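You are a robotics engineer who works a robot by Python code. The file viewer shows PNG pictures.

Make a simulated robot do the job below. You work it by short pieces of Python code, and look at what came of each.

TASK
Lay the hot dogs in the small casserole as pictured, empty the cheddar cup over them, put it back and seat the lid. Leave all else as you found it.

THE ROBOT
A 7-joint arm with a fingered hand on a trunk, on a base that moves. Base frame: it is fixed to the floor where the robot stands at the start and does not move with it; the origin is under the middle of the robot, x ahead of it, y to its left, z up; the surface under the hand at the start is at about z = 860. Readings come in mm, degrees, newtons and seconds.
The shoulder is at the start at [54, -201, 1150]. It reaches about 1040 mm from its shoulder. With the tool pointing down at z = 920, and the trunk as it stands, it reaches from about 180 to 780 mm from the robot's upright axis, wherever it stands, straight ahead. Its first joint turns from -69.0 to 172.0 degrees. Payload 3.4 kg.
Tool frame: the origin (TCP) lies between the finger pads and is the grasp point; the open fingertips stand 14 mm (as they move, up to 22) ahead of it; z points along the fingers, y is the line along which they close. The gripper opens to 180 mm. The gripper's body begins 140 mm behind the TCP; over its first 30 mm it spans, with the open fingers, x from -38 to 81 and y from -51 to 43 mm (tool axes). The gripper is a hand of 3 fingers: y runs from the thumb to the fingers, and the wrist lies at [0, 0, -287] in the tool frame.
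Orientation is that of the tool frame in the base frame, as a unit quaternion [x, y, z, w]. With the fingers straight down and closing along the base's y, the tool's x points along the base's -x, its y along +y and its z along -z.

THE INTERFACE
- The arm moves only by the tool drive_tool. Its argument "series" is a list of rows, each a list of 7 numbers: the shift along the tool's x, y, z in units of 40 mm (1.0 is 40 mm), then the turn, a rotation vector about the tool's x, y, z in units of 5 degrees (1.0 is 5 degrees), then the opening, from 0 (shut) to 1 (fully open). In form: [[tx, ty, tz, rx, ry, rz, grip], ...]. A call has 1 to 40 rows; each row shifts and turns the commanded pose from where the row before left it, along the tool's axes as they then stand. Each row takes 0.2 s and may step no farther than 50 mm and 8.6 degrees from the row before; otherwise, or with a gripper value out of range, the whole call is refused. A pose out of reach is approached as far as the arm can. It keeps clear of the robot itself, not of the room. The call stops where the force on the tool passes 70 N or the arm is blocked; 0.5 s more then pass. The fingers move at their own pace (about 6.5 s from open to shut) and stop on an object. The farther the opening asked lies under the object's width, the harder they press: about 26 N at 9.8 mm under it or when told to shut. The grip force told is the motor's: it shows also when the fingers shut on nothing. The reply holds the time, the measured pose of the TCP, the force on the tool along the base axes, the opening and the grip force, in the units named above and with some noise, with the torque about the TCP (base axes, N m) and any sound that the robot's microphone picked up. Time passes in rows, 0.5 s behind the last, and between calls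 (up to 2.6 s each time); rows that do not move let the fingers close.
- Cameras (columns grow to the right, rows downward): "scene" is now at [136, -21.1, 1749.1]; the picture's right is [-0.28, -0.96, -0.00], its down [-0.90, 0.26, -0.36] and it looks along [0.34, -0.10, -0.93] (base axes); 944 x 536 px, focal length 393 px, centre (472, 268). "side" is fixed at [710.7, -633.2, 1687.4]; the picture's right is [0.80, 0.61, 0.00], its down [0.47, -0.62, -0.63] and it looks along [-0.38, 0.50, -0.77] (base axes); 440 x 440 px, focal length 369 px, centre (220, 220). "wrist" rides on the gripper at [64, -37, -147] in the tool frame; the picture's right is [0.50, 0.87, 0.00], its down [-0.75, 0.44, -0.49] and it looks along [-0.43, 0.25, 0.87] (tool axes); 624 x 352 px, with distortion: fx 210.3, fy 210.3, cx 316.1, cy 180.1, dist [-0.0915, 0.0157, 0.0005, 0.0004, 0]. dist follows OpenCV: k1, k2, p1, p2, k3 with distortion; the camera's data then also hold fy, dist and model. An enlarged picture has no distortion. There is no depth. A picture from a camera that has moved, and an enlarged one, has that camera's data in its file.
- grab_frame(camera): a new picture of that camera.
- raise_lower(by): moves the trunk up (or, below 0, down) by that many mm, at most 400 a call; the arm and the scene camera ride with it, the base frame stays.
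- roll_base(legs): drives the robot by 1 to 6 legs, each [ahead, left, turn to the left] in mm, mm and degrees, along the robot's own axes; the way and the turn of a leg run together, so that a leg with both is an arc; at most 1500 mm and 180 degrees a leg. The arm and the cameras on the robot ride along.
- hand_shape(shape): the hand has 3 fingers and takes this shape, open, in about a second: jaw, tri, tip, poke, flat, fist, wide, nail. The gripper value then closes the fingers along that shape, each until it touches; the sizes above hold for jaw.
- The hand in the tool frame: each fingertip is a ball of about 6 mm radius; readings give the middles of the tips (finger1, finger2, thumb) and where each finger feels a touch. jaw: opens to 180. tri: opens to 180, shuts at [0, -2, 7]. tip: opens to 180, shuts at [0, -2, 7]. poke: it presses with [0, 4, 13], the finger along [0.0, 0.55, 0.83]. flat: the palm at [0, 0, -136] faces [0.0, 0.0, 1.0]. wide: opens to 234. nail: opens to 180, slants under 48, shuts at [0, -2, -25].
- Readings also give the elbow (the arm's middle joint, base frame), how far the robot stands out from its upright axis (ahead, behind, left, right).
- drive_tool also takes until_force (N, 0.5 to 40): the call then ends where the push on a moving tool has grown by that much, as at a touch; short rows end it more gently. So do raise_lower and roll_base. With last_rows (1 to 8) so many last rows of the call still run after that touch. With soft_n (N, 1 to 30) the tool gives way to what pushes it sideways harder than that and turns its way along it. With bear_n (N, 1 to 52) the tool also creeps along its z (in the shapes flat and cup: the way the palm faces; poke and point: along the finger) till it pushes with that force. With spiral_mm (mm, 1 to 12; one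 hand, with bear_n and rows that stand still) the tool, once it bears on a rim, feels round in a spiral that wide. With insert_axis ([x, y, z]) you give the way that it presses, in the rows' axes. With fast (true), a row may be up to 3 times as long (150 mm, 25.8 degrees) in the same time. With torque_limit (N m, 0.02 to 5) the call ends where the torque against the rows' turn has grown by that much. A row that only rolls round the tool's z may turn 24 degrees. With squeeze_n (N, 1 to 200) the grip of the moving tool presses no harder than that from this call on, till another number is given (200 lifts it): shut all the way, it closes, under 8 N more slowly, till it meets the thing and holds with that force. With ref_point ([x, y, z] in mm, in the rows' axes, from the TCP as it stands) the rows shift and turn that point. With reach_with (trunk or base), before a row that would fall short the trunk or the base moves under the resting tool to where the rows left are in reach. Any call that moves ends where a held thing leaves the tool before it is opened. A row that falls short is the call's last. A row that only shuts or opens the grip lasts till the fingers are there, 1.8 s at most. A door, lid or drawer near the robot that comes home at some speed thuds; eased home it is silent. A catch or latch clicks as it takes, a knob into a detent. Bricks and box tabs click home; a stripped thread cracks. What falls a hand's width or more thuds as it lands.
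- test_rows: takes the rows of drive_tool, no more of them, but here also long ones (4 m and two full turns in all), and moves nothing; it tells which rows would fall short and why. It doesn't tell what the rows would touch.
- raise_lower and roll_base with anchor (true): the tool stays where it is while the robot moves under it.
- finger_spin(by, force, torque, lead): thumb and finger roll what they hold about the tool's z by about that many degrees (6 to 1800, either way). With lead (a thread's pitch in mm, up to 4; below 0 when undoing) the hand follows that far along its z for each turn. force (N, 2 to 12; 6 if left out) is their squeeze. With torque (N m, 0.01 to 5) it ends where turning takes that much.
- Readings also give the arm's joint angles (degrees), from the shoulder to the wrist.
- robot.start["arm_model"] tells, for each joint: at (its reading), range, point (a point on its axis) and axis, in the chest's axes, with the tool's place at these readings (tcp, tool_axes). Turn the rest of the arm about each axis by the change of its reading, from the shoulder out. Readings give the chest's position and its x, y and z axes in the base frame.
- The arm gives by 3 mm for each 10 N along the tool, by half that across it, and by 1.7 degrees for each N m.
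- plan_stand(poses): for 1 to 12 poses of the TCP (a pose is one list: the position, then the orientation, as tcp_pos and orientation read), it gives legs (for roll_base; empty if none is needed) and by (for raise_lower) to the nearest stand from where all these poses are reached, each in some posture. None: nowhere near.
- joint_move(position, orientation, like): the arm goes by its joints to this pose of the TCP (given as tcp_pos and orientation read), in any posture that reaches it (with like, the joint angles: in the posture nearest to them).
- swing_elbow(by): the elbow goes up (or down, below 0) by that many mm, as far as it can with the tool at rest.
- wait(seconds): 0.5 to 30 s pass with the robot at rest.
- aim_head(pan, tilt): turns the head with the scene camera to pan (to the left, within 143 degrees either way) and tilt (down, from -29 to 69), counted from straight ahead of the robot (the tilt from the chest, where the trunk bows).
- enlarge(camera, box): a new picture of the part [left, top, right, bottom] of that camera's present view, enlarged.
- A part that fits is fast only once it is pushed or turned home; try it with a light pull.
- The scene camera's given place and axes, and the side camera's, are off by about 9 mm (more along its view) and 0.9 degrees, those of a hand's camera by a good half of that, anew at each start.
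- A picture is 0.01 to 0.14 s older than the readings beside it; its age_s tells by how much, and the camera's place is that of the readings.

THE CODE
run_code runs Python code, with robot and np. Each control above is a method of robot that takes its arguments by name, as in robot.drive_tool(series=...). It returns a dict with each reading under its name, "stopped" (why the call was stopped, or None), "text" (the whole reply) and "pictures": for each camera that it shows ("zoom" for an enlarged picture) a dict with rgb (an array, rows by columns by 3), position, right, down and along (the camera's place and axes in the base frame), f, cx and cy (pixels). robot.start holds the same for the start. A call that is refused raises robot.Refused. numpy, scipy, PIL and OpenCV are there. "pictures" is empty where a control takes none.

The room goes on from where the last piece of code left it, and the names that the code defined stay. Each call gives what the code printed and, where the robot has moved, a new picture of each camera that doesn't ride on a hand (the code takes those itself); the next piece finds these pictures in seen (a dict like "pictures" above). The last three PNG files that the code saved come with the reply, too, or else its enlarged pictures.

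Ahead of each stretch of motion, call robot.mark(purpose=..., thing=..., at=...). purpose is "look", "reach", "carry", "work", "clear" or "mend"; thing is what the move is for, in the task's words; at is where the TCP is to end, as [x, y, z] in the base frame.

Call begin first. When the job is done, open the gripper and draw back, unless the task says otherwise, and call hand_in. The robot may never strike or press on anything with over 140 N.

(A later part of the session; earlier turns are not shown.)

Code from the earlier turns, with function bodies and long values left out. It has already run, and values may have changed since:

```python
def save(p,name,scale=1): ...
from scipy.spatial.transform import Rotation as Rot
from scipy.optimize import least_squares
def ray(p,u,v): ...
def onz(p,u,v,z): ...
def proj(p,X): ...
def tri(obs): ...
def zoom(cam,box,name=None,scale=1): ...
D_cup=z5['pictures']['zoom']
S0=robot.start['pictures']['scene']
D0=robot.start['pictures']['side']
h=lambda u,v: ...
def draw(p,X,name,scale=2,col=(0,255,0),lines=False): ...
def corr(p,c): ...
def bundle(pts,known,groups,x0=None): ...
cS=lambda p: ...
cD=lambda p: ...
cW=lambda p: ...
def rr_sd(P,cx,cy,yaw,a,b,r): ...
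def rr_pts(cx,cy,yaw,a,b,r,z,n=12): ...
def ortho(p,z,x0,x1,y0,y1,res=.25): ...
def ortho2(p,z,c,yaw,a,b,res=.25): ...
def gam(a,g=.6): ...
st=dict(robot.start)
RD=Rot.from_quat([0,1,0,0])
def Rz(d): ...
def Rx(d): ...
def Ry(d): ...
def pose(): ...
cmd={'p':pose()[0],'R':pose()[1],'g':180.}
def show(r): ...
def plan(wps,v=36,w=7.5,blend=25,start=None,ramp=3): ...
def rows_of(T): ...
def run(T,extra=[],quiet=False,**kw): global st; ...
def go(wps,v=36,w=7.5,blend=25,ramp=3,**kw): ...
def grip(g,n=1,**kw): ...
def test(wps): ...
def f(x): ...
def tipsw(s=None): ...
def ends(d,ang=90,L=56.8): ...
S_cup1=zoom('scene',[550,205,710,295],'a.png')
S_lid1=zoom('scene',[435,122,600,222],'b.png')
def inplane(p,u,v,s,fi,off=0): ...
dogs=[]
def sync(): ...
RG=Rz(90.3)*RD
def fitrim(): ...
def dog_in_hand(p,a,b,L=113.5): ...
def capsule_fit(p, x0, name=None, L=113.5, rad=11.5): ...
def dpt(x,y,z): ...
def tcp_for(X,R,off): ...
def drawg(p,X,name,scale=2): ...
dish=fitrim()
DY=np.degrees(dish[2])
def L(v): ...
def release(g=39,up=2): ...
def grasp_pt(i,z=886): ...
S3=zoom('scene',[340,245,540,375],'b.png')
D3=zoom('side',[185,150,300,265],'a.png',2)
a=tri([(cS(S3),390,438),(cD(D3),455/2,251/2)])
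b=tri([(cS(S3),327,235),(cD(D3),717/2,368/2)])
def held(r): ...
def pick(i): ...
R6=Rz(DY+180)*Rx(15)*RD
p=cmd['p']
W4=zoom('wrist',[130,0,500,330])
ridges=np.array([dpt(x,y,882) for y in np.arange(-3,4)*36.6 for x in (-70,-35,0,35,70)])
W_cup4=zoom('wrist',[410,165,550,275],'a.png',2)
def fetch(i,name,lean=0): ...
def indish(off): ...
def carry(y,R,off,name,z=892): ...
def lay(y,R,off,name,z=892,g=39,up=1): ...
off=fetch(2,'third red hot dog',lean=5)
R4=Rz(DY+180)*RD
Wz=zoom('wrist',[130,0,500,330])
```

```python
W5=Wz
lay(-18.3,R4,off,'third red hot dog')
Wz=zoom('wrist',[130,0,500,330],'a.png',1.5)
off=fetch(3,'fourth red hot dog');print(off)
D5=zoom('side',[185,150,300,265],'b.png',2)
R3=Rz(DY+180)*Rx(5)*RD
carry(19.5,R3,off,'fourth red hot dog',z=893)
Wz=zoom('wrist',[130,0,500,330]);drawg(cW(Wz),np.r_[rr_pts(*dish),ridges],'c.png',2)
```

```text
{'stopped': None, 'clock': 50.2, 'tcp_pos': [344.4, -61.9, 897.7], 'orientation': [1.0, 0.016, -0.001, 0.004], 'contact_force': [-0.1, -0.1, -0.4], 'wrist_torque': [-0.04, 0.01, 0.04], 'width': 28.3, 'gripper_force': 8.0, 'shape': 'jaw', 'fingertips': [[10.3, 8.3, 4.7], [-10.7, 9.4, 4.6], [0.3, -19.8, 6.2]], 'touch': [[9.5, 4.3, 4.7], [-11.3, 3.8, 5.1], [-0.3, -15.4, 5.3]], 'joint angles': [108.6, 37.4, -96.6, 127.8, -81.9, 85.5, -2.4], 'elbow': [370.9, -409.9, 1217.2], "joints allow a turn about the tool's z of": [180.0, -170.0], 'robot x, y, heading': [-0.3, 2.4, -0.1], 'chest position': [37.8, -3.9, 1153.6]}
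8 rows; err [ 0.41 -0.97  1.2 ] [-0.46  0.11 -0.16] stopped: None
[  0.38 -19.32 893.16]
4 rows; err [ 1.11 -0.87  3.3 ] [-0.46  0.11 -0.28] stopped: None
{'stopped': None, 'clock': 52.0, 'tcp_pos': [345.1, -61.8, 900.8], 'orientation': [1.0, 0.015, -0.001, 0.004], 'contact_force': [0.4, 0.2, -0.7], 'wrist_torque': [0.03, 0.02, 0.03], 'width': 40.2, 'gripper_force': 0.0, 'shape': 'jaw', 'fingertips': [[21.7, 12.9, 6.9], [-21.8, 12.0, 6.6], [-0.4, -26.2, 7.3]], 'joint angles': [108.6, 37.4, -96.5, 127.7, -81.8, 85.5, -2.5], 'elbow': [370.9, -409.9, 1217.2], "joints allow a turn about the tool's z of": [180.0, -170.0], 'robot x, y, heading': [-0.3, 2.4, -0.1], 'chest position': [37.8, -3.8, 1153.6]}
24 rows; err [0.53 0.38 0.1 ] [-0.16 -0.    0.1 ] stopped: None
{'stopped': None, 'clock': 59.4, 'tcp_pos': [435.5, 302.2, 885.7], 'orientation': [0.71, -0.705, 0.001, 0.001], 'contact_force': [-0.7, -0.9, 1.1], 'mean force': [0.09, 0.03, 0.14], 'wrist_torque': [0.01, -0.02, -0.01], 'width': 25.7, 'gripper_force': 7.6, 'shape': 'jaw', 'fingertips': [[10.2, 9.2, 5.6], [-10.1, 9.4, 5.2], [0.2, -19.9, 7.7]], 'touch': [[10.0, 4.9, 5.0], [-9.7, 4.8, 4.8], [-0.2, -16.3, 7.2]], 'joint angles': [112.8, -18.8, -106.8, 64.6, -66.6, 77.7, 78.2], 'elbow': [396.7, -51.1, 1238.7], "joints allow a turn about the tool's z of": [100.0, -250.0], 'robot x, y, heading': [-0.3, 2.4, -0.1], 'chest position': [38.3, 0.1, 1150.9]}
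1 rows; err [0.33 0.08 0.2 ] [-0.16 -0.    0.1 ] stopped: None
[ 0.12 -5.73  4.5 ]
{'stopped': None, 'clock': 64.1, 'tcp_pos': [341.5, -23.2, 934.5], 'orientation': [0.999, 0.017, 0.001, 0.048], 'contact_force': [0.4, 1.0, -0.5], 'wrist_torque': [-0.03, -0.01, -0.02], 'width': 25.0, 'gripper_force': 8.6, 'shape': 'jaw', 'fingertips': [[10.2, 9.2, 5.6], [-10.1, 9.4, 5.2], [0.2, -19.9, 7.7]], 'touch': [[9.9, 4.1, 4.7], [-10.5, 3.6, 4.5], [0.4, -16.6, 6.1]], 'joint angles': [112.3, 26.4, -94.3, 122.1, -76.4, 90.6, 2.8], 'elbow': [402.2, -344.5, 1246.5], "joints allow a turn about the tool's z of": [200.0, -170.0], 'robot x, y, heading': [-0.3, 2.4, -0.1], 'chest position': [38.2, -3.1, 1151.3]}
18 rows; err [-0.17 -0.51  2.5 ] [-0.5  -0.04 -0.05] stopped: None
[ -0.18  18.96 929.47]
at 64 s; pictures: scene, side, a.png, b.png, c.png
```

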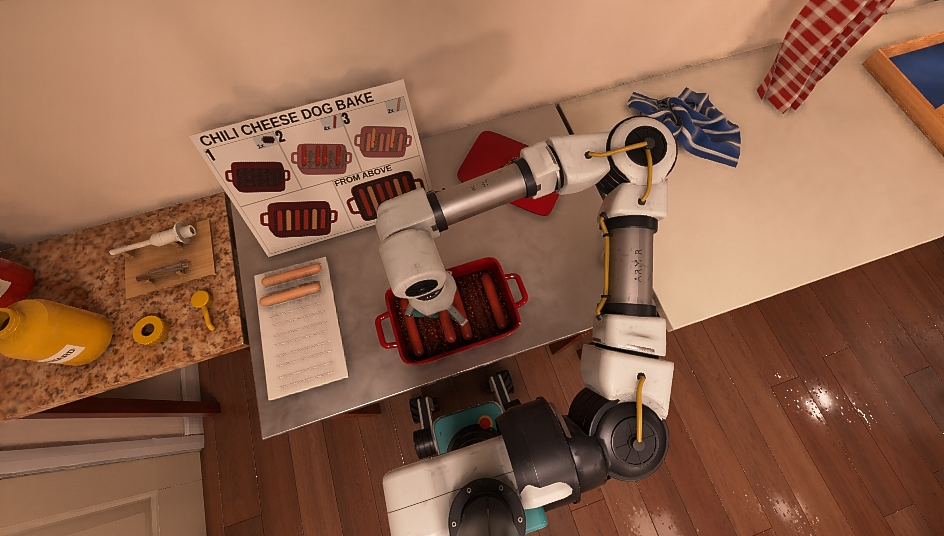

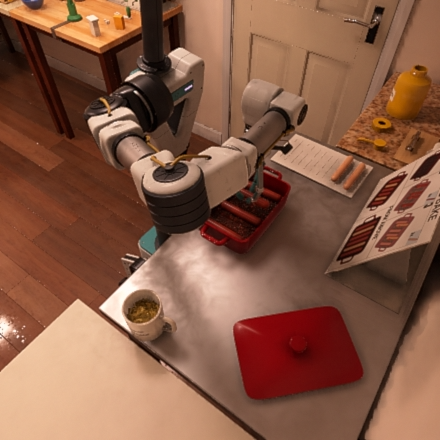

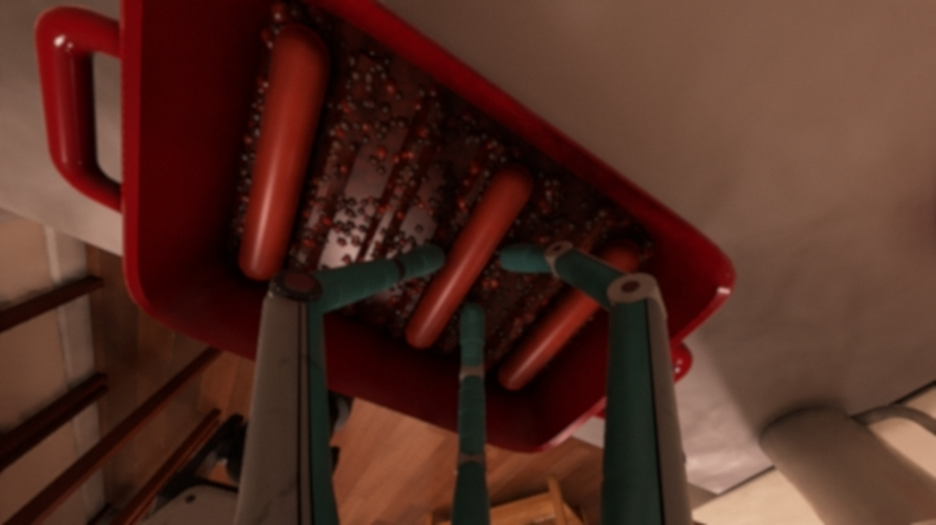

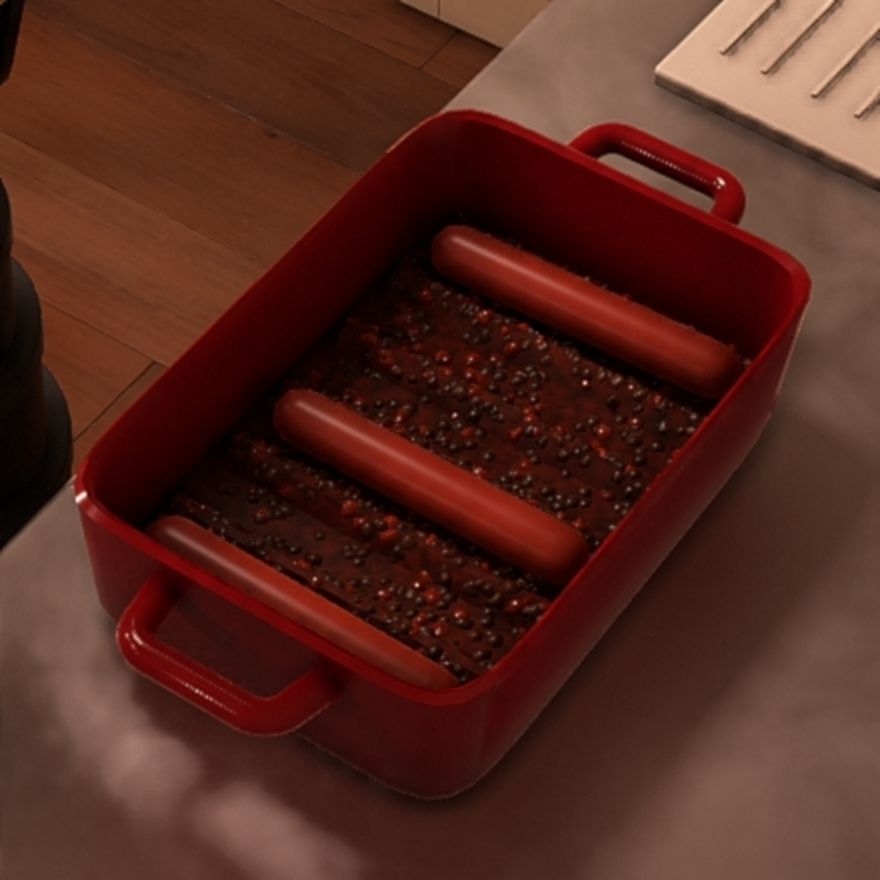

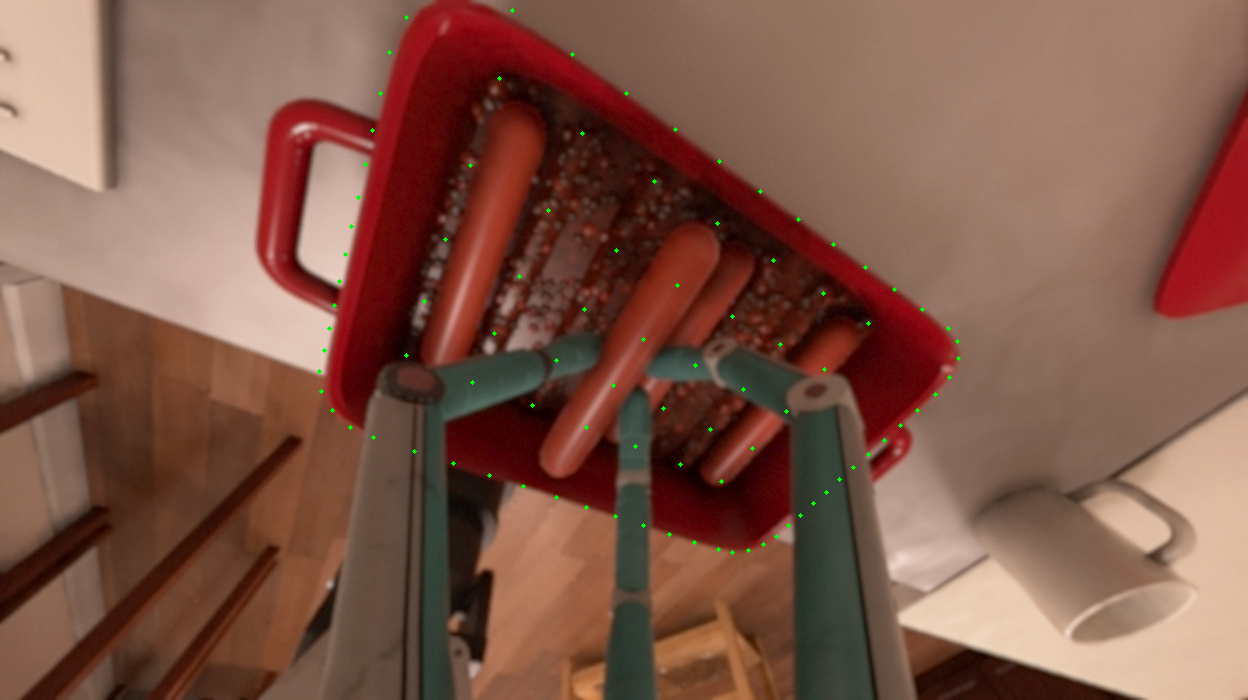

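```python
W6=Wz
lay(19.5,R3,off,'fourth red hot dog',z=893)
off=fetch(4,'first pale hot dog',lean=2);print(off)
D6=zoom('side',[185,150,300,265],'b.png',2)
S6=zoom('scene',[340,245,540,375],'a.png')
carry(-55.5,R4,off,'first pale hot dog',z=895)
W7=zoom('wrist',[130,0,500,330]);drawg(cW(W7),np.r_[rr_pts(*dish),ridges],'c.png',2)
```

```text
{'stopped': None, 'clock': 66.1, 'tcp_pos': [343.0, -24.1, 899.6], 'orientation': [0.999, 0.017, 0.001, 0.048], 'contact_force': [0.2, -0.2, -1.1], 'wrist_torque': [-0.03, -0.01, -0.01], 'width': 25.0, 'gripper_force': 8.1, 'shape': 'jaw', 'fingertips': [[10.2, 9.2, 5.6], [-10.1, 9.4, 5.2], [0.2, -19.9, 7.7]], 'touch': [[9.8, 3.4, 4.4], [-9.9, 4.2, 5.1], [0.3, -16.0, 6.3]], 'joint angles': [109.9, 25.8, -97.4, 122.6, -80.4, 88.0, 3.5], 'elbow': [404.8, -341.5, 1232.4], "joints allow a turn about the tool's z of": [200.0, -170.0], 'robot x, y, heading': [-0.3, 2.4, -0.1], 'chest position': [38.1, -3.1, 1151.5]}
7 rows; err [ 1.33 -1.41  1.62] [-0.5  -0.04 -0.05] stopped: None
[  1.28  18.01 894.57]
4 rows; err [ 0.83 -0.81  2.02] [-0.5  -0.04 -0.05] stopped: None
{'stopped': None, 'clock': 67.9, 'tcp_pos': [342.5, -23.5, 901.0], 'orientation': [0.999, 0.017, 0.001, 0.048], 'contact_force': [0.6, -0.4, 0.3], 'wrist_torque': [-0.01, 0.01, -0.02], 'width': 38.8, 'gripper_force': 0.0, 'shape': 'jaw', 'fingertips': [[21.4, 13.4, 7.5], [-22.5, 12.6, 7.5], [0.1, -25.3, 7.0]], 'joint angles': [110.0, 25.8, -97.3, 122.6, -80.3, 88.0, 3.6], 'elbow': [404.8, -341.5, 1232.4], "joints allow a turn about the tool's z of": [200.0, -170.0], 'robot x, y, heading': [-0.3, 2.4, -0.1], 'chest position': [38.0, -3.1, 1151.5]}
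23 rows; err [ 0.49 -1.07  0.6 ] [-0.4  -0.24  0.19] stopped: None
{'stopped': None, 'clock': 74.6, 'tcp_pos': [481.3, 301.9, 886.0], 'orientation': [0.71, -0.704, 0.004, 0.001], 'contact_force': [-1.0, -0.3, -0.5], 'mean force': [0.0, -0.12, -0.01], 'wrist_torque': [-0.03, 0.01, -0.01], 'width': 28.0, 'gripper_force': 7.7, 'shape': 'jaw', 'fingertips': [[11.4, 8.8, 4.3], [-11.8, 8.8, 5.7], [-0.1, -19.7, 6.0]], 'touch': [[11.6, 5.0, 4.4], [-10.6, 4.7, 4.9], [0.4, -16.4, 6.3]], 'joint angles': [109.1, -19.9, -106.0, 55.1, -68.8, 81.0, 71.2], 'elbow': [399.3, -41.0, 1222.7], "joints allow a turn about the tool's z of": [100.0, -240.0], 'robot x, y, heading': [-0.3, 2.4, -0.1], 'chest position': [37.5, -1.3, 1154.3]}
1 rows; err [ 0.49 -1.07  0.5 ] [-0.4  -0.24  0.19] stopped: None
[-1.05 -5.77  4.5 ]
{'stopped': None, 'clock': 79.6, 'tcp_pos': [347.0, -96.1, 935.2], 'orientation': [1.0, 0.019, 0.001, 0.004], 'contact_force': [0.4, -0.5, -0.6], 'wrist_torque': [-0.01, 0.01, -0.02], 'width': 27.4, 'gripper_force': 8.0, 'shape': 'jaw', 'fingertips': [[11.4, 8.8, 4.3], [-9.7, 8.9, 4.7], [-0.1, -19.7, 6.0]], 'touch': [[10.3, 5.6, 4.4], [-9.2, 5.6, 5.6], [-0.4, -16.1, 5.9]], 'joint angles': [111.4, 44.4, -93.1, 129.4, -77.5, 89.6, -7.5], 'elbow': [341.0, -446.3, 1222.9], "joints allow a turn about the tool's z of": [200.0, -160.0], 'robot x, y, heading': [-0.3, 2.4, -0.1], 'chest position': [37.8, -4.0, 1151.2]}
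19 rows; err [1.53 1.97 3.2 ] [-0.46 -0.12  0.18] stopped: None
[  1.59 -53.62 930.65]
at 80 s; pictures: scene, side, b.png, a.png, c.png
```

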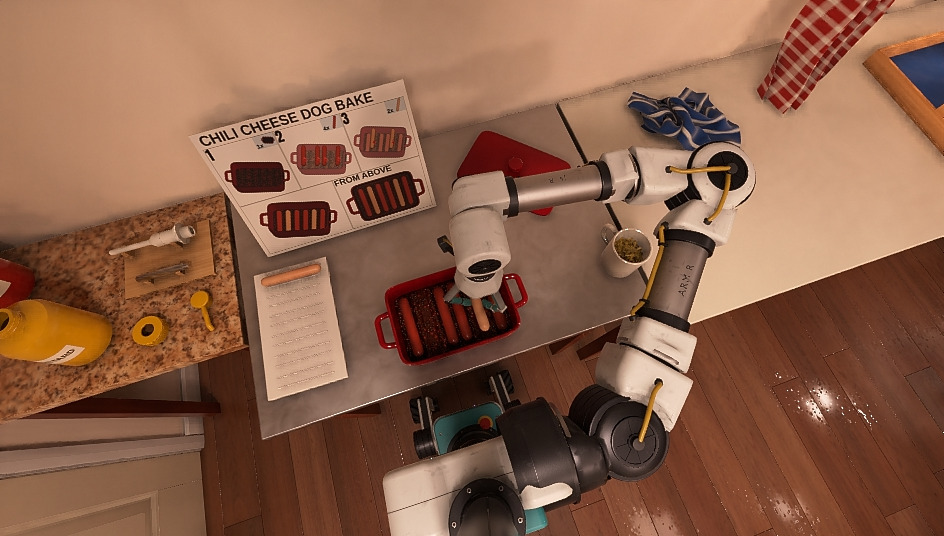

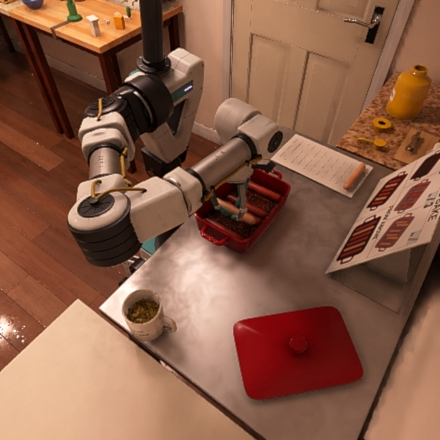

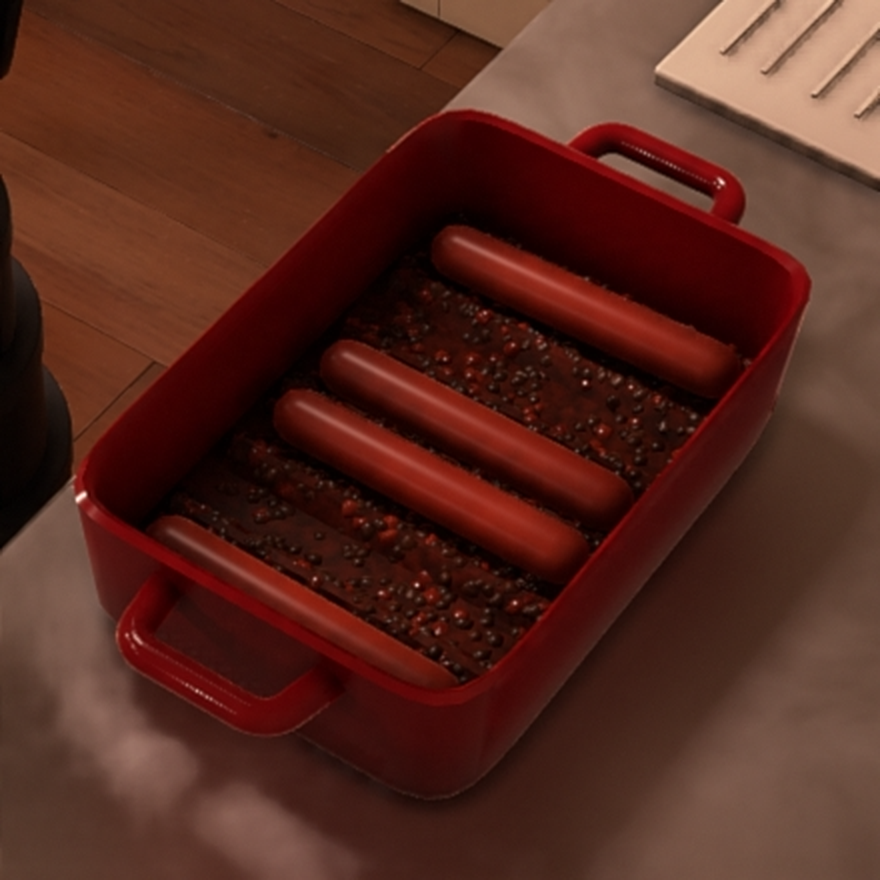

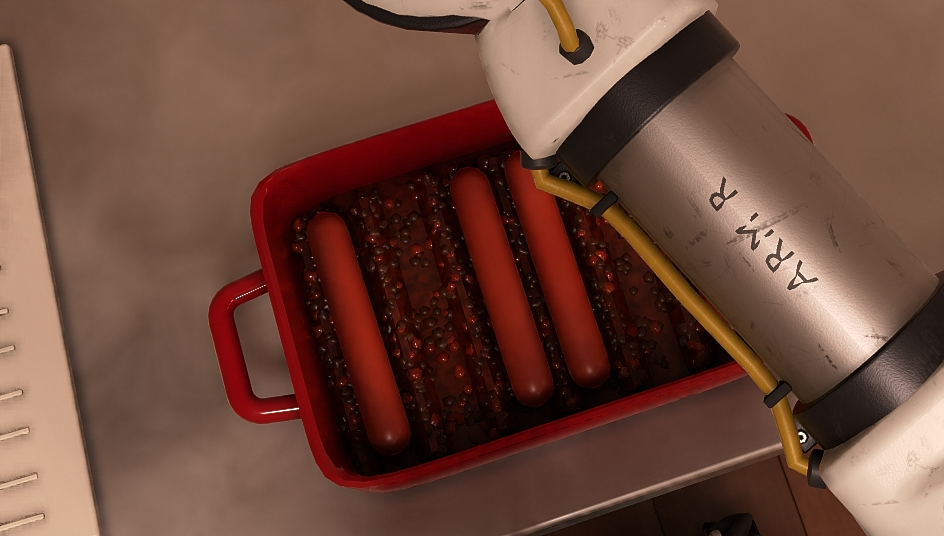

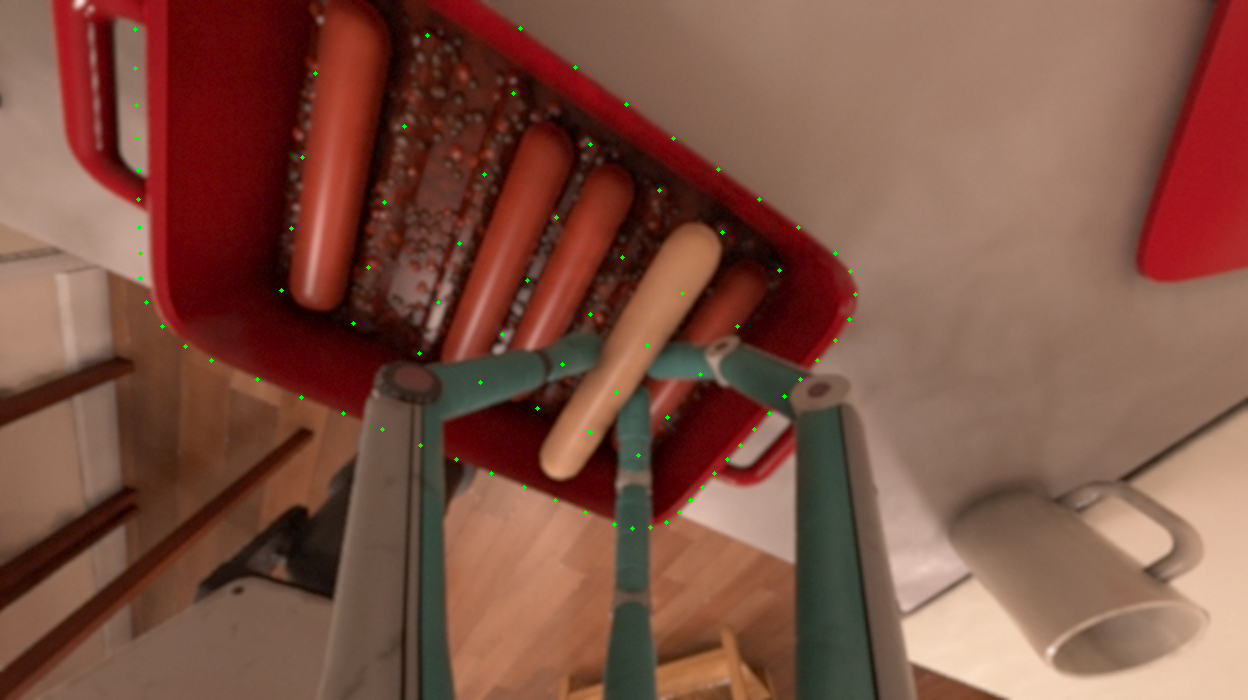

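```python
W_cup7=zoom('wrist',[420,215,600,335])
lay(-55.5,R4,off,'first pale hot dog',z=894.5,g=38)
off=fetch(5,'second pale hot dog');print(off)
D7=zoom('side',[185,150,300,265],'b.png',2)
carry(54.9,R4,off,'second pale hot dog',z=894)
W8=zoom('wrist',[130,0,500,330]);drawg(cW(W8),np.r_[rr_pts(*dish),ridges],'c.png',2)
save(W_cup7,'a.png',2)
```

```text
{'stopped': None, 'clock': 81.5, 'tcp_pos': [346.0, -97.9, 902.0], 'orientation': [1.0, 0.019, 0.001, 0.004], 'contact_force': [0.5, -0.5, -0.7], 'wrist_torque': [-0.02, 0.04, 0.02], 'width': 27.9, 'gripper_force': 7.9, 'shape': 'jaw', 'fingertips': [[9.5, 8.8, 5.1], [-9.7, 8.9, 4.7], [-0.1, -19.7, 6.0]], 'touch': [[10.4, 5.7, 5.5], [-10.1, 4.7, 5.2], [0.2, -15.8, 6.5]], 'joint angles': [108.1, 44.6, -95.1, 130.2, -82.1, 87.6, -7.0], 'elbow': [346.1, -445.2, 1204.7], "joints allow a turn about the tool's z of": [180.0, -160.0], 'robot x, y, heading': [-0.3, 2.4, -0.1], 'chest position': [37.8, -4.1, 1151.2]}
7 rows; err [0.53 0.17 3.  ] [-0.46 -0.12  0.18] stopped: None
[  0.53 -55.39 897.45]
4 rows; err [0.63 0.17 2.2 ] [-0.46 -0.12  0.18] stopped: None
{'stopped': None, 'clock': 83.5, 'tcp_pos': [346.1, -97.9, 902.2], 'orientation': [1.0, 0.019, 0.001, 0.004], 'contact_force': [0.1, -0.8, 0.0], 'wrist_torque': [-0.02, -0.01, -0.01], 'width': 38.6, 'gripper_force': 0.0, 'shape': 'jaw', 'fingertips': [[22.1, 12.2, 7.2], [-21.9, 12.8, 6.6], [0.4, -24.6, 6.9]], 'joint angles': [108.1, 44.6, -95.0, 130.2, -82.1, 87.6, -7.0], 'elbow': [346.1, -445.2, 1204.7], "joints allow a turn about the tool's z of": [180.0, -160.0], 'robot x, y, heading': [-0.3, 2.4, -0.1], 'chest position': [37.8, -4.1, 1151.2]}
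26 rows; err [-1.55 -0.35  1.5 ] [-0.32 -0.32  0.43] stopped: None
{'stopped': None, 'clock': 91.1, 'tcp_pos': [524.9, 294.1, 886.8], 'orientation': [0.712, -0.703, 0.004, 0.0], 'contact_force': [0.0, -0.7, 0.3], 'mean force': [0.14, -0.1, -0.15], 'wrist_torque': [0.01, 0.01, -0.02], 'width': 27.9, 'gripper_force': 8.4, 'shape': 'jaw', 'fingertips': [[11.2, 9.2, 4.6], [-10.4, 9.1, 5.2], [0.5, -19.6, 6.3]], 'touch': [[10.7, 4.6, 5.4], [-9.6, 4.8, 5.4], [-0.6, -16.8, 5.6]], 'joint angles': [107.9, -20.3, -106.3, 47.1, -68.9, 82.9, 63.8], 'elbow': [397.6, -38.6, 1211.9], "joints allow a turn about the tool's z of": [110.0, -230.0], 'robot x, y, heading': [-0.3, 2.4, -0.1], 'chest position': [39.1, -0.5, 1150.6]}
1 rows; err [-1.95 -0.15  1.3 ] [-0.32 -0.32  0.43] stopped: None
[-0.06 -6.05  4.5 ]
{'stopped': None, 'clock': 96.0, 'tcp_pos': [341.9, 12.1, 933.5], 'orientation': [1.0, 0.018, 0.0, 0.003], 'contact_force': [-0.2, 0.1, -0.1], 'wrist_torque': [-0.03, 0.04, -0.03], 'width': 27.4, 'gripper_force': 7.8, 'shape': 'jaw', 'fingertips': [[10.4, 8.7, 5.9], [-10.8, 8.2, 5.3], [0.3, -21.1, 5.6]], 'touch': [[11.0, 3.6, 5.1], [-11.3, 3.7, 5.1], [0.1, -16.8, 6.7]], 'joint angles': [110.6, 24.8, -92.5, 120.9, -77.4, 86.9, 3.3], 'elbow': [408.3, -335.1, 1238.3], "joints allow a turn about the tool's z of": [210.0, -170.0], 'robot x, y, heading': [-0.3, 2.4, -0.1], 'chest position': [38.1, -3.2, 1153.4]}
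18 rows; err [1.25 0.15 1.5 ] [-0.34 -0.01  0.07] stopped: None
[  1.25  54.98 928.96]
at 96 s; pictures: scene, side, b.png, c.png, a.png
```

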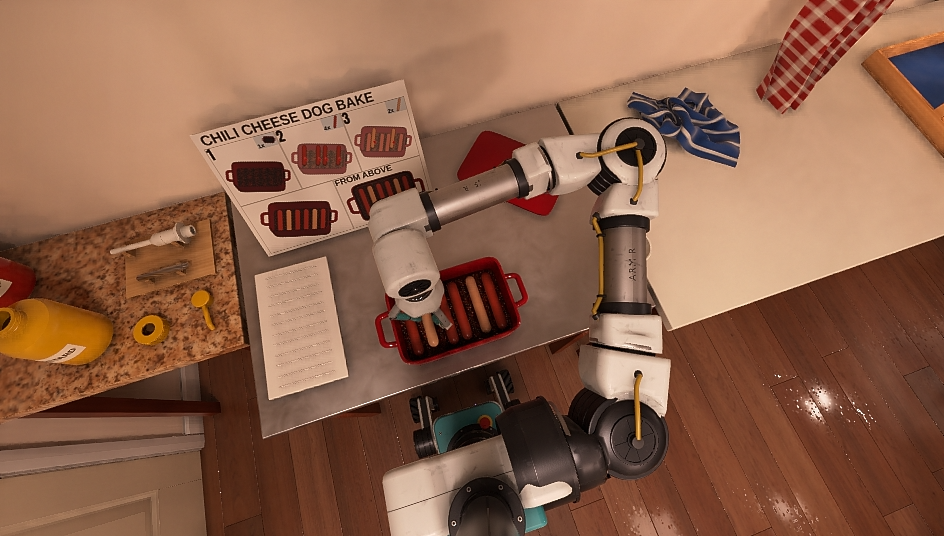

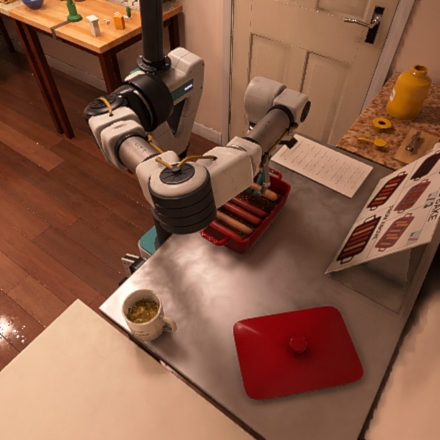

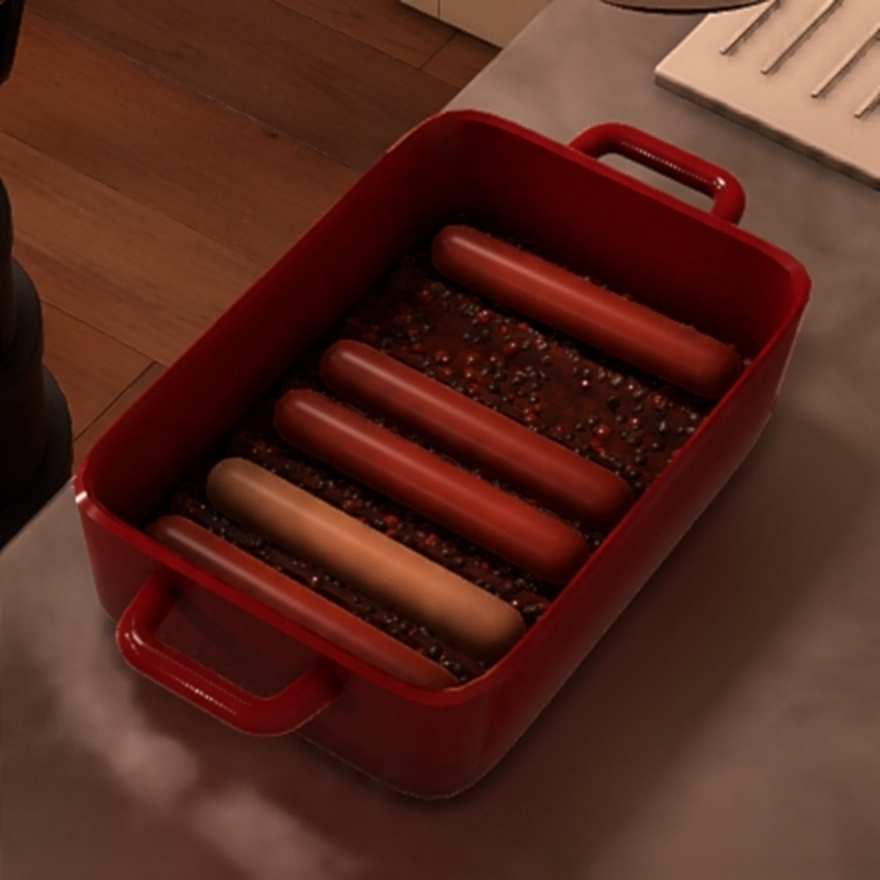

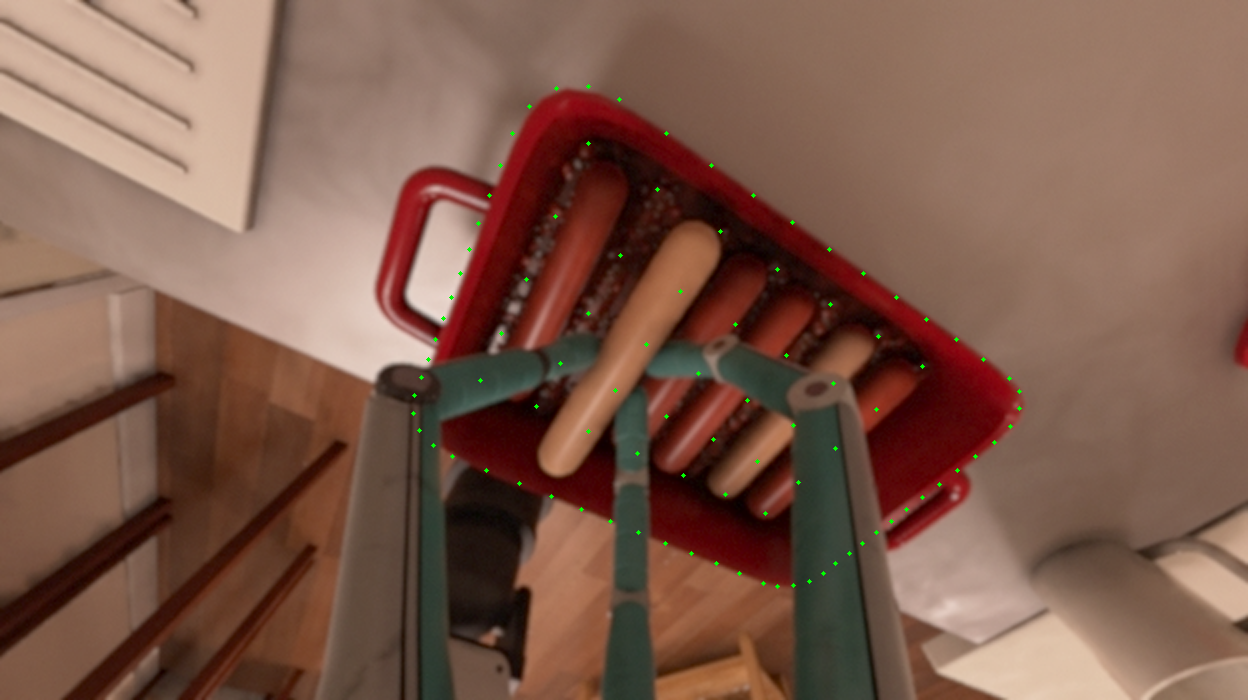

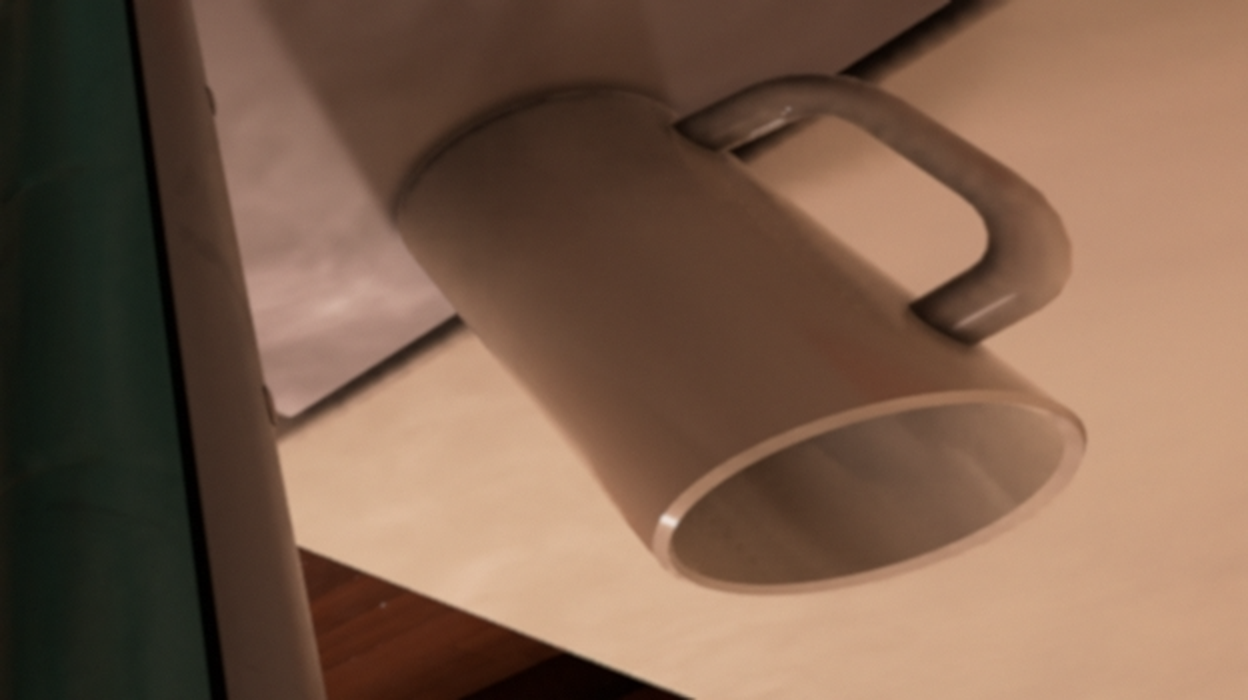

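```python
lay(54.9,R4,off,'second pale hot dog',z=893,g=38)
Wz=zoom('wrist',[130,0,500,330],'a.png',2)
rimc=[(cS(S_cup1),u,v) for u,v in [(374,225),(385,185),(420,152),(470,138),(540,155),(590,200),(610,260),(595,305),(550,343),(505,352),(450,339),(400,297)]]+[(cD(D_cup),u/2,v/2) for u,v in [(162,385),(200,277),(280,209),(385,183),(480,210),(540,275),(555,350),(520,445),(440,515),(330,542),(230,510),(180,450)]]
rimc+=[(cW(W_cup4),u/2,v/2) for u,v in [(473,500),(510,436),(600,370),(700,326),(760,322),(786,350),(750,412),(640,486),(520,528)]]
rimc+=[(cW(W_cup7),u/2,v/2) for u,v in [(652,540),(700,477),(800,425),(950,390),(1050,399),(1087,435),(1040,505),(900,574),(770,596),(680,577)]]
def f(x): return [np.linalg.norm(onz(p,u,v,x[2])[:2]-x[:2])-x[3] for p,u,v in rimc]
s=least_squares(f,[340,-380,950,40]);cup=s.x;print(cup,s.fun)
basec=[(cS(S_cup1),u,v) for u,v in [(303,325),(320,378),(360,414),(415,429),(450,423)]]+[(cD(D_cup),u/2,v/2) for u,v in [(345,688),(400,696),(480,678),(550,625)]]+[(cW(W_cup7),u/2,v/2) for u,v in [(400,200),(450,140),(530,98),(600,87),(660,103)]]
def f(x): return [np.linalg.norm(onz(p,u,v,x[2])[:2]-x[:2])-x[3] for p,u,v in basec]+[(x[2]-861)/2]
s=least_squares(f,[*cup[:2],861,40]);cupb=s.x;print(cupb,s.fun)
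print('handle top root',tri([(cD(D_cup),548/2,461/2),(cW(W_cup7),945/2,325/2),(cW(W_cup4),690/2,275/2)]))
print('handle low root',tri([(cD(D_cup),570/2,566/2),(cW(W_cup7),700/2,138/2),(cW(W_cup4),510/2,140/2)]))
print('handle top bend',tri([(cS(S_cup1),345,128),(cD(D_cup),668/2,515/2),(cW(W_cup7),1030/2,240/2),(cW(W_cup4),752/2,185/2)]))
print('table right edge',[onz(cS(S_cup1),u,v,860) for u,v in [(330,0),(600,535)]],onz(cD(D0),100,305,860))
print('other table',tri([(cS(S0),670,330),(cD(D0),78,299)]),tri([(cS(S0),670,330),(cW(W_cup4),55/2,490/2)]))
print('back edge',onz(cS(S_lid1),0,77,860),onz(cS(S_lid1),295,0,860))
```

```text
{'stopped': None, 'clock': 97.9, 'tcp_pos': [340.4, 12.4, 901.6], 'orientation': [1.0, 0.019, 0.001, 0.003], 'contact_force': [-0.4, -0.3, -0.2], 'wrist_torque': [0.0, 0.0, 0.02], 'width': 27.9, 'gripper_force': 8.1, 'shape': 'jaw', 'fingertips': [[11.1, 8.0, 4.8], [-10.8, 8.2, 5.3], [0.3, -21.1, 5.6]], 'touch': [[11.8, 4.5, 5.4], [-10.4, 3.5, 4.6], [0.0, -17.2, 5.8]], 'joint angles': [108.9, 24.4, -95.7, 121.8, -80.9, 84.2, 4.2], 'elbow': [411.4, -331.3, 1222.5], "joints allow a turn about the tool's z of": [170.0, -170.0], 'robot x, y, heading': [-0.3, 2.4, -0.1], 'chest position': [37.5, -4.1, 1151.4]}
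7 rows; err [-0.25  0.45  4.1 ] [-0.34 -0.12  0.18] stopped: None
[ -0.24  55.33 897.06]
4 rows; err [0.45 0.75 2.8 ] [-0.34 -0.01  0.07] stopped: None
{'stopped': None, 'clock': 99.8, 'tcp_pos': [341.1, 12.7, 901.3], 'orientation': [1.0, 0.018, 0.0, 0.003], 'contact_force': [-0.6, -0.5, 0.0], 'wrist_torque': [0.0, -0.02, 0.04], 'width': 37.8, 'gripper_force': 0.0, 'shape': 'jaw', 'fingertips': [[21.3, 13.4, 7.0], [-21.9, 12.9, 7.2], [0.0, -25.0, 7.2]], 'joint angles': [109.0, 24.5, -95.6, 121.8, -80.8, 84.2, 4.1], 'elbow': [407.7, -331.5, 1226.1], "joints allow a turn about the tool's z of": [170.0, -170.0], 'robot x, y, heading': [-0.3, 2.4, -0.1], 'chest position': [37.3, -4.2, 1151.5]}
[ 360.99 -443.15  955.92   42.55] [-0.74  0.22  0.62  1.31  1.49  1.36  1.04 -0.77 -1.69 -1.8  -2.02 -2.49
  0.68  1.34  1.58  1.3   0.19 -0.49 -0.81 -1.35 -1.48 -1.29 -1.07 -0.7
  0.27  0.16 -1.41 -1.33 -1.44  0.43  3.4   0.74  1.34  0.98  2.67  3.
  2.32  0.7  -0.61 -1.98 -1.04 -1.03 -1.65]
[ 361.13 -443.11  862.35   38.5 ] [-0.21 -0.69 -0.67  0.25  1.01  0.24 -0.72 -1.24 -0.92  0.   -0.65  0.75
  1.27  1.59  0.68]
handle top root (array([ 401.55, -431.09,  939.6 ]), [0.5, 0.7, 1.2])
handle low root (array([ 400.49, -431.91,  882.55]), [0.2, 0.8, 0.6])
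handle top bend (array([ 427.16, -422.72,  935.25]), [0.9, 2.4, 1.5, 1.4])
table right edge [array([ 512.12, -477.32,  860.  ]), array([ 263.5 , -487.19,  860.  ])] [ 230.03 -477.53  860.  ]
other table (array([ 176.54, -497.37,  858.05]), [3.3, 3.3]) (array([ 177.68, -506.49,  831.98]), [2.8, 2.8])
back edge [ 835.24 -101.47  860.  ] [ 839.9  -257.26  860.  ]
at 100 s; pictures: scene, side, a.png
```

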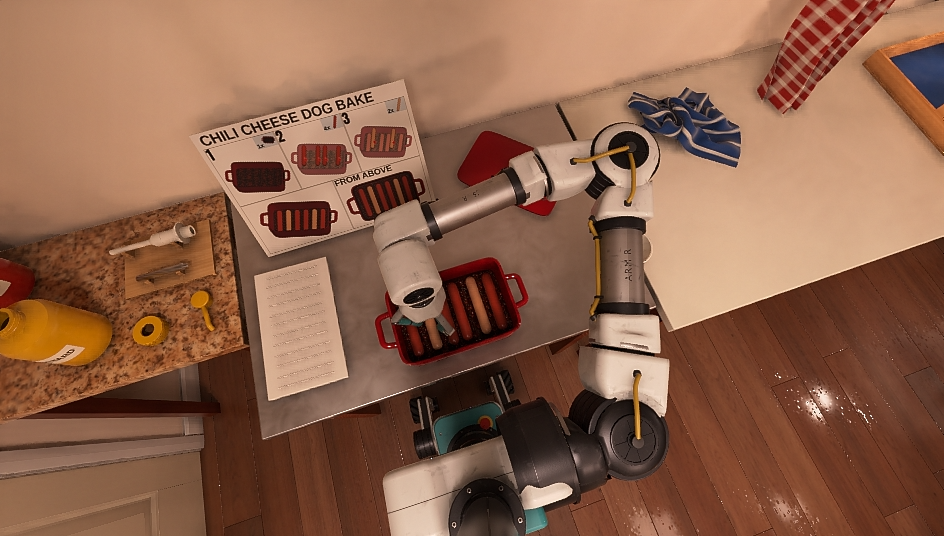

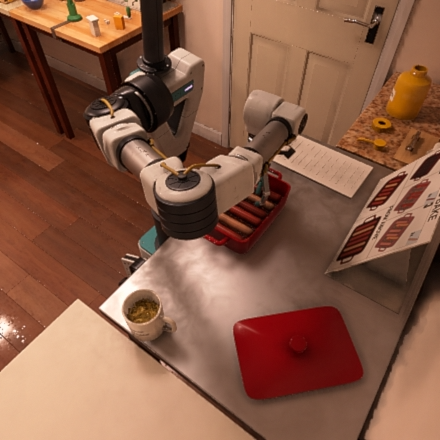

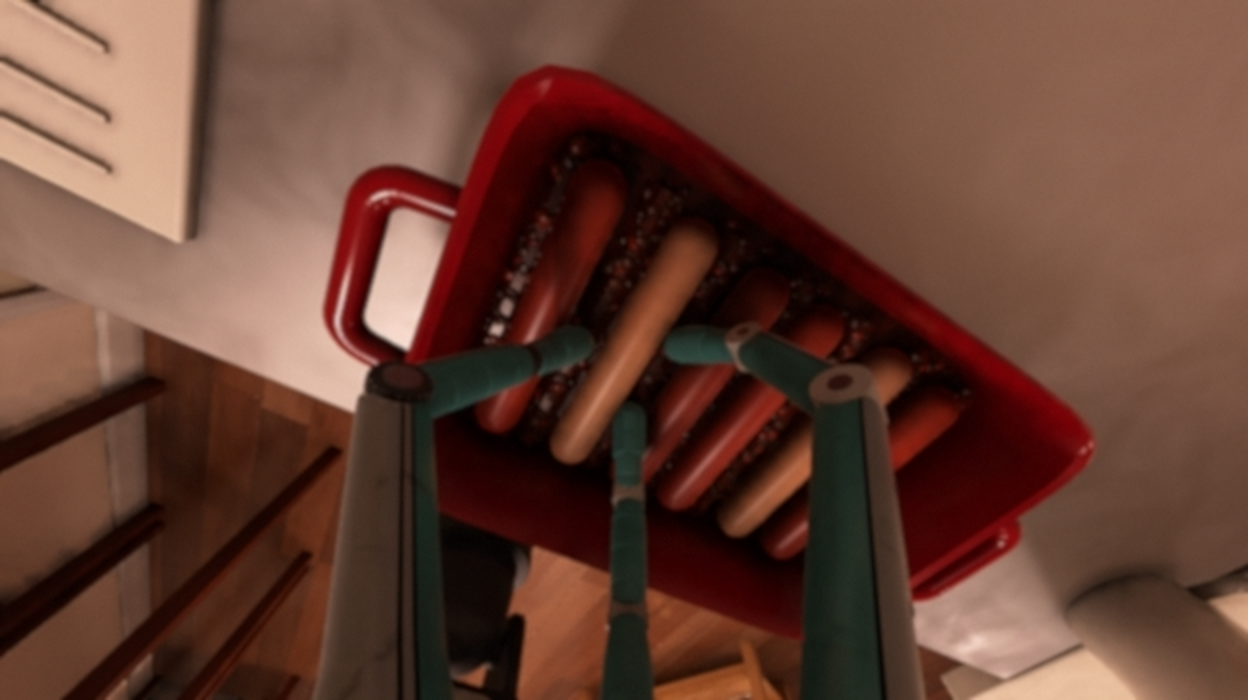

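```python
TH=32
RC=Rx(-TH)*Rz(180)*RD
print(RC.as_matrix())
cup0=np.array([361,-443,861.])
gc=cup0+[0,3.4,52.6]-7*RC.apply([0,0,1]);print(gc)
lip=RC.inv().apply(cup0+[0,-41.5,96]-gc);print('lip',lip)
def pourpose(T,y,z,x=0,az=0):
    R=Rz(az)*Rx(T)*RC;return tcp_for(dpt(x,y,z),R,lip),R
p=cmd['p']
app=[(np.r_[p[:2],985],R4,38),(gc+[0,30,125],RC,115),(gc,RC,115)]
test(app)
seq=[(gc+[0,0,90],RC,80)]+[(*pourpose(*a),80) for a in [(20,-60,1050),(55,90,990),(80,90,960),(100,40,950),(125,-30,950),(140,-30,975),(150,-30,1000)]]
for q in seq:print(q[0],q[0]+q[1].apply([0,0,-287]))
test(app+seq)
```

```text
[[ 1.   -0.   -0.  ]
 [-0.   -0.85 -0.53]
 [ 0.    0.53 -0.85]]
[ 361.   -435.89  919.54]
lip [ 0.   61.08 -6.01]
every row is in reach
fingertips at the last pose, as now bent (base frame): [[385.0, -451.0, 926.0], [342.0, -451.0, 926.0], [363.0, -419.0, 906.0]]
[ 361.   -435.89 1009.54] [ 361.   -283.8  1252.93]
[ 344.38  -38.34 1031.42] [ 344.38   21.33 1312.15]
[ 339.15  111.64 1008.33] [ 339.15   -0.5  1272.52]
[ 339.15   98.41 1001.37] [ 339.15 -114.87 1193.41]
[ 340.89   31.56 1004.38] [ 340.89 -234.54 1111.89]
[ 343.33  -64.05 1011.31] [ 343.33 -350.65  996.29]
[ 343.33  -80.01 1034.94] [ 343.33 -352.96  946.26]
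[ 343.33  -90.22 1056.75] [ 343.33 -343.62  922.01]
every row is in reach
fingertips at the last pose, as now bent (base frame): [[366.0, -77.0, 1052.0], [323.0, -78.0, 1052.0], [344.0, -95.0, 1085.0]]
at 100 s; pictures: scene, side
```

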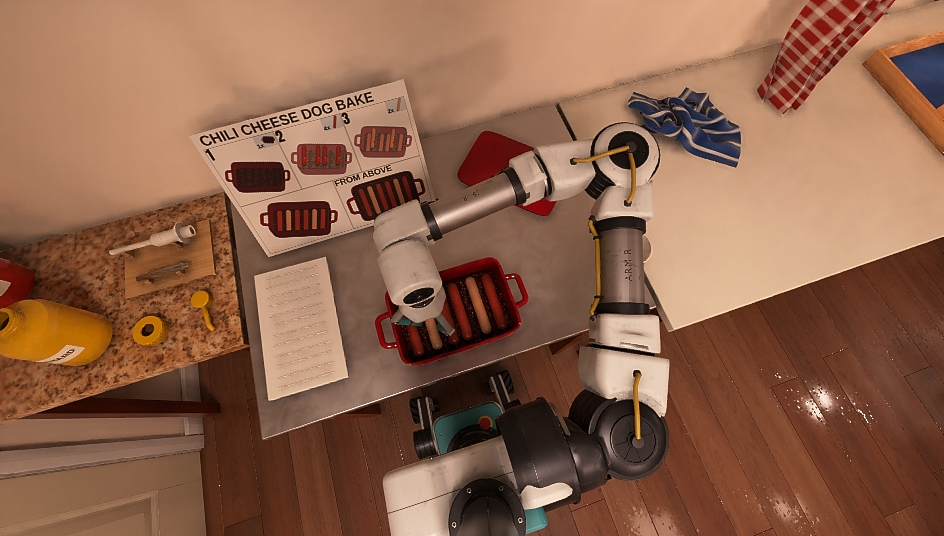

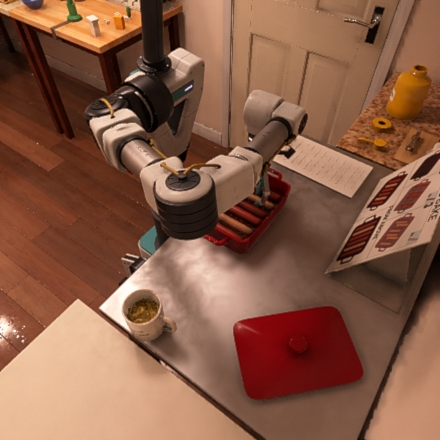

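```python
robot.mark(purpose='reach',thing='cheddar cup',at=L(gc))
p=cmd['p']
r=go([(np.r_[p[:2],950],R4,38),(np.r_[p[0],p[1]-40,1005],Rx(-3)*R4,50),(gc+[0,70,125],RC,112),(gc+[0,18,90],RC,115)],v=32,blend=30)
def circ(c,r,n=24,R=Rot.identity()): return np.array(c)+R.apply([[r*np.cos(t),r*np.sin(t),0] for t in np.linspace(0,2*np.pi,n,endpoint=False)])
cupP=np.r_[circ(cup0+[0,0,96],41.5),circ(cup0,38.5)]
W9=zoom('wrist',[170,60,470,290]);drawg(cW(W9),np.r_[cupP,tipsw()],'a.png',2)
S9=zoom('scene',[340,245,540,375],'b.png')
D9=zoom('side',[80,220,220,360]);draw(cD(D9),np.r_[cupP,tipsw()],'c.png',2);st9=st
```

```text
{'stopped': None, 'clock': 104.0, 'tcp_pos': [363.9, -417.3, 1016.3], 'orientation': [0.96, 0.003, 0.002, 0.28], 'contact_force': [0.1, -0.1, 0.2], 'wrist_torque': [-0.02, 0.0, -0.03], 'width': 114.6, 'gripper_force': 0.1, 'shape': 'jaw', 'fingertips': [[53.4, 31.9, 6.6], [-54.9, 32.3, 8.1], [-1.0, -62.8, 6.9]], 'joint angles': [152.4, 69.5, -129.7, 126.9, -90.5, 115.4, -44.6], 'elbow': [158.0, -553.2, 1266.0], "joints allow a turn about the tool's z of": [210.0, -120.0], 'robot x, y, heading': [-0.3, 2.4, -0.1], 'chest position': [36.6, -4.7, 1151.6]}
19 rows; err [2.9  0.59 6.76] [-0.52 -0.13  0.39] stopped: None
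at 104 s; pictures: scene, side, a.png, b.png, c.png
```

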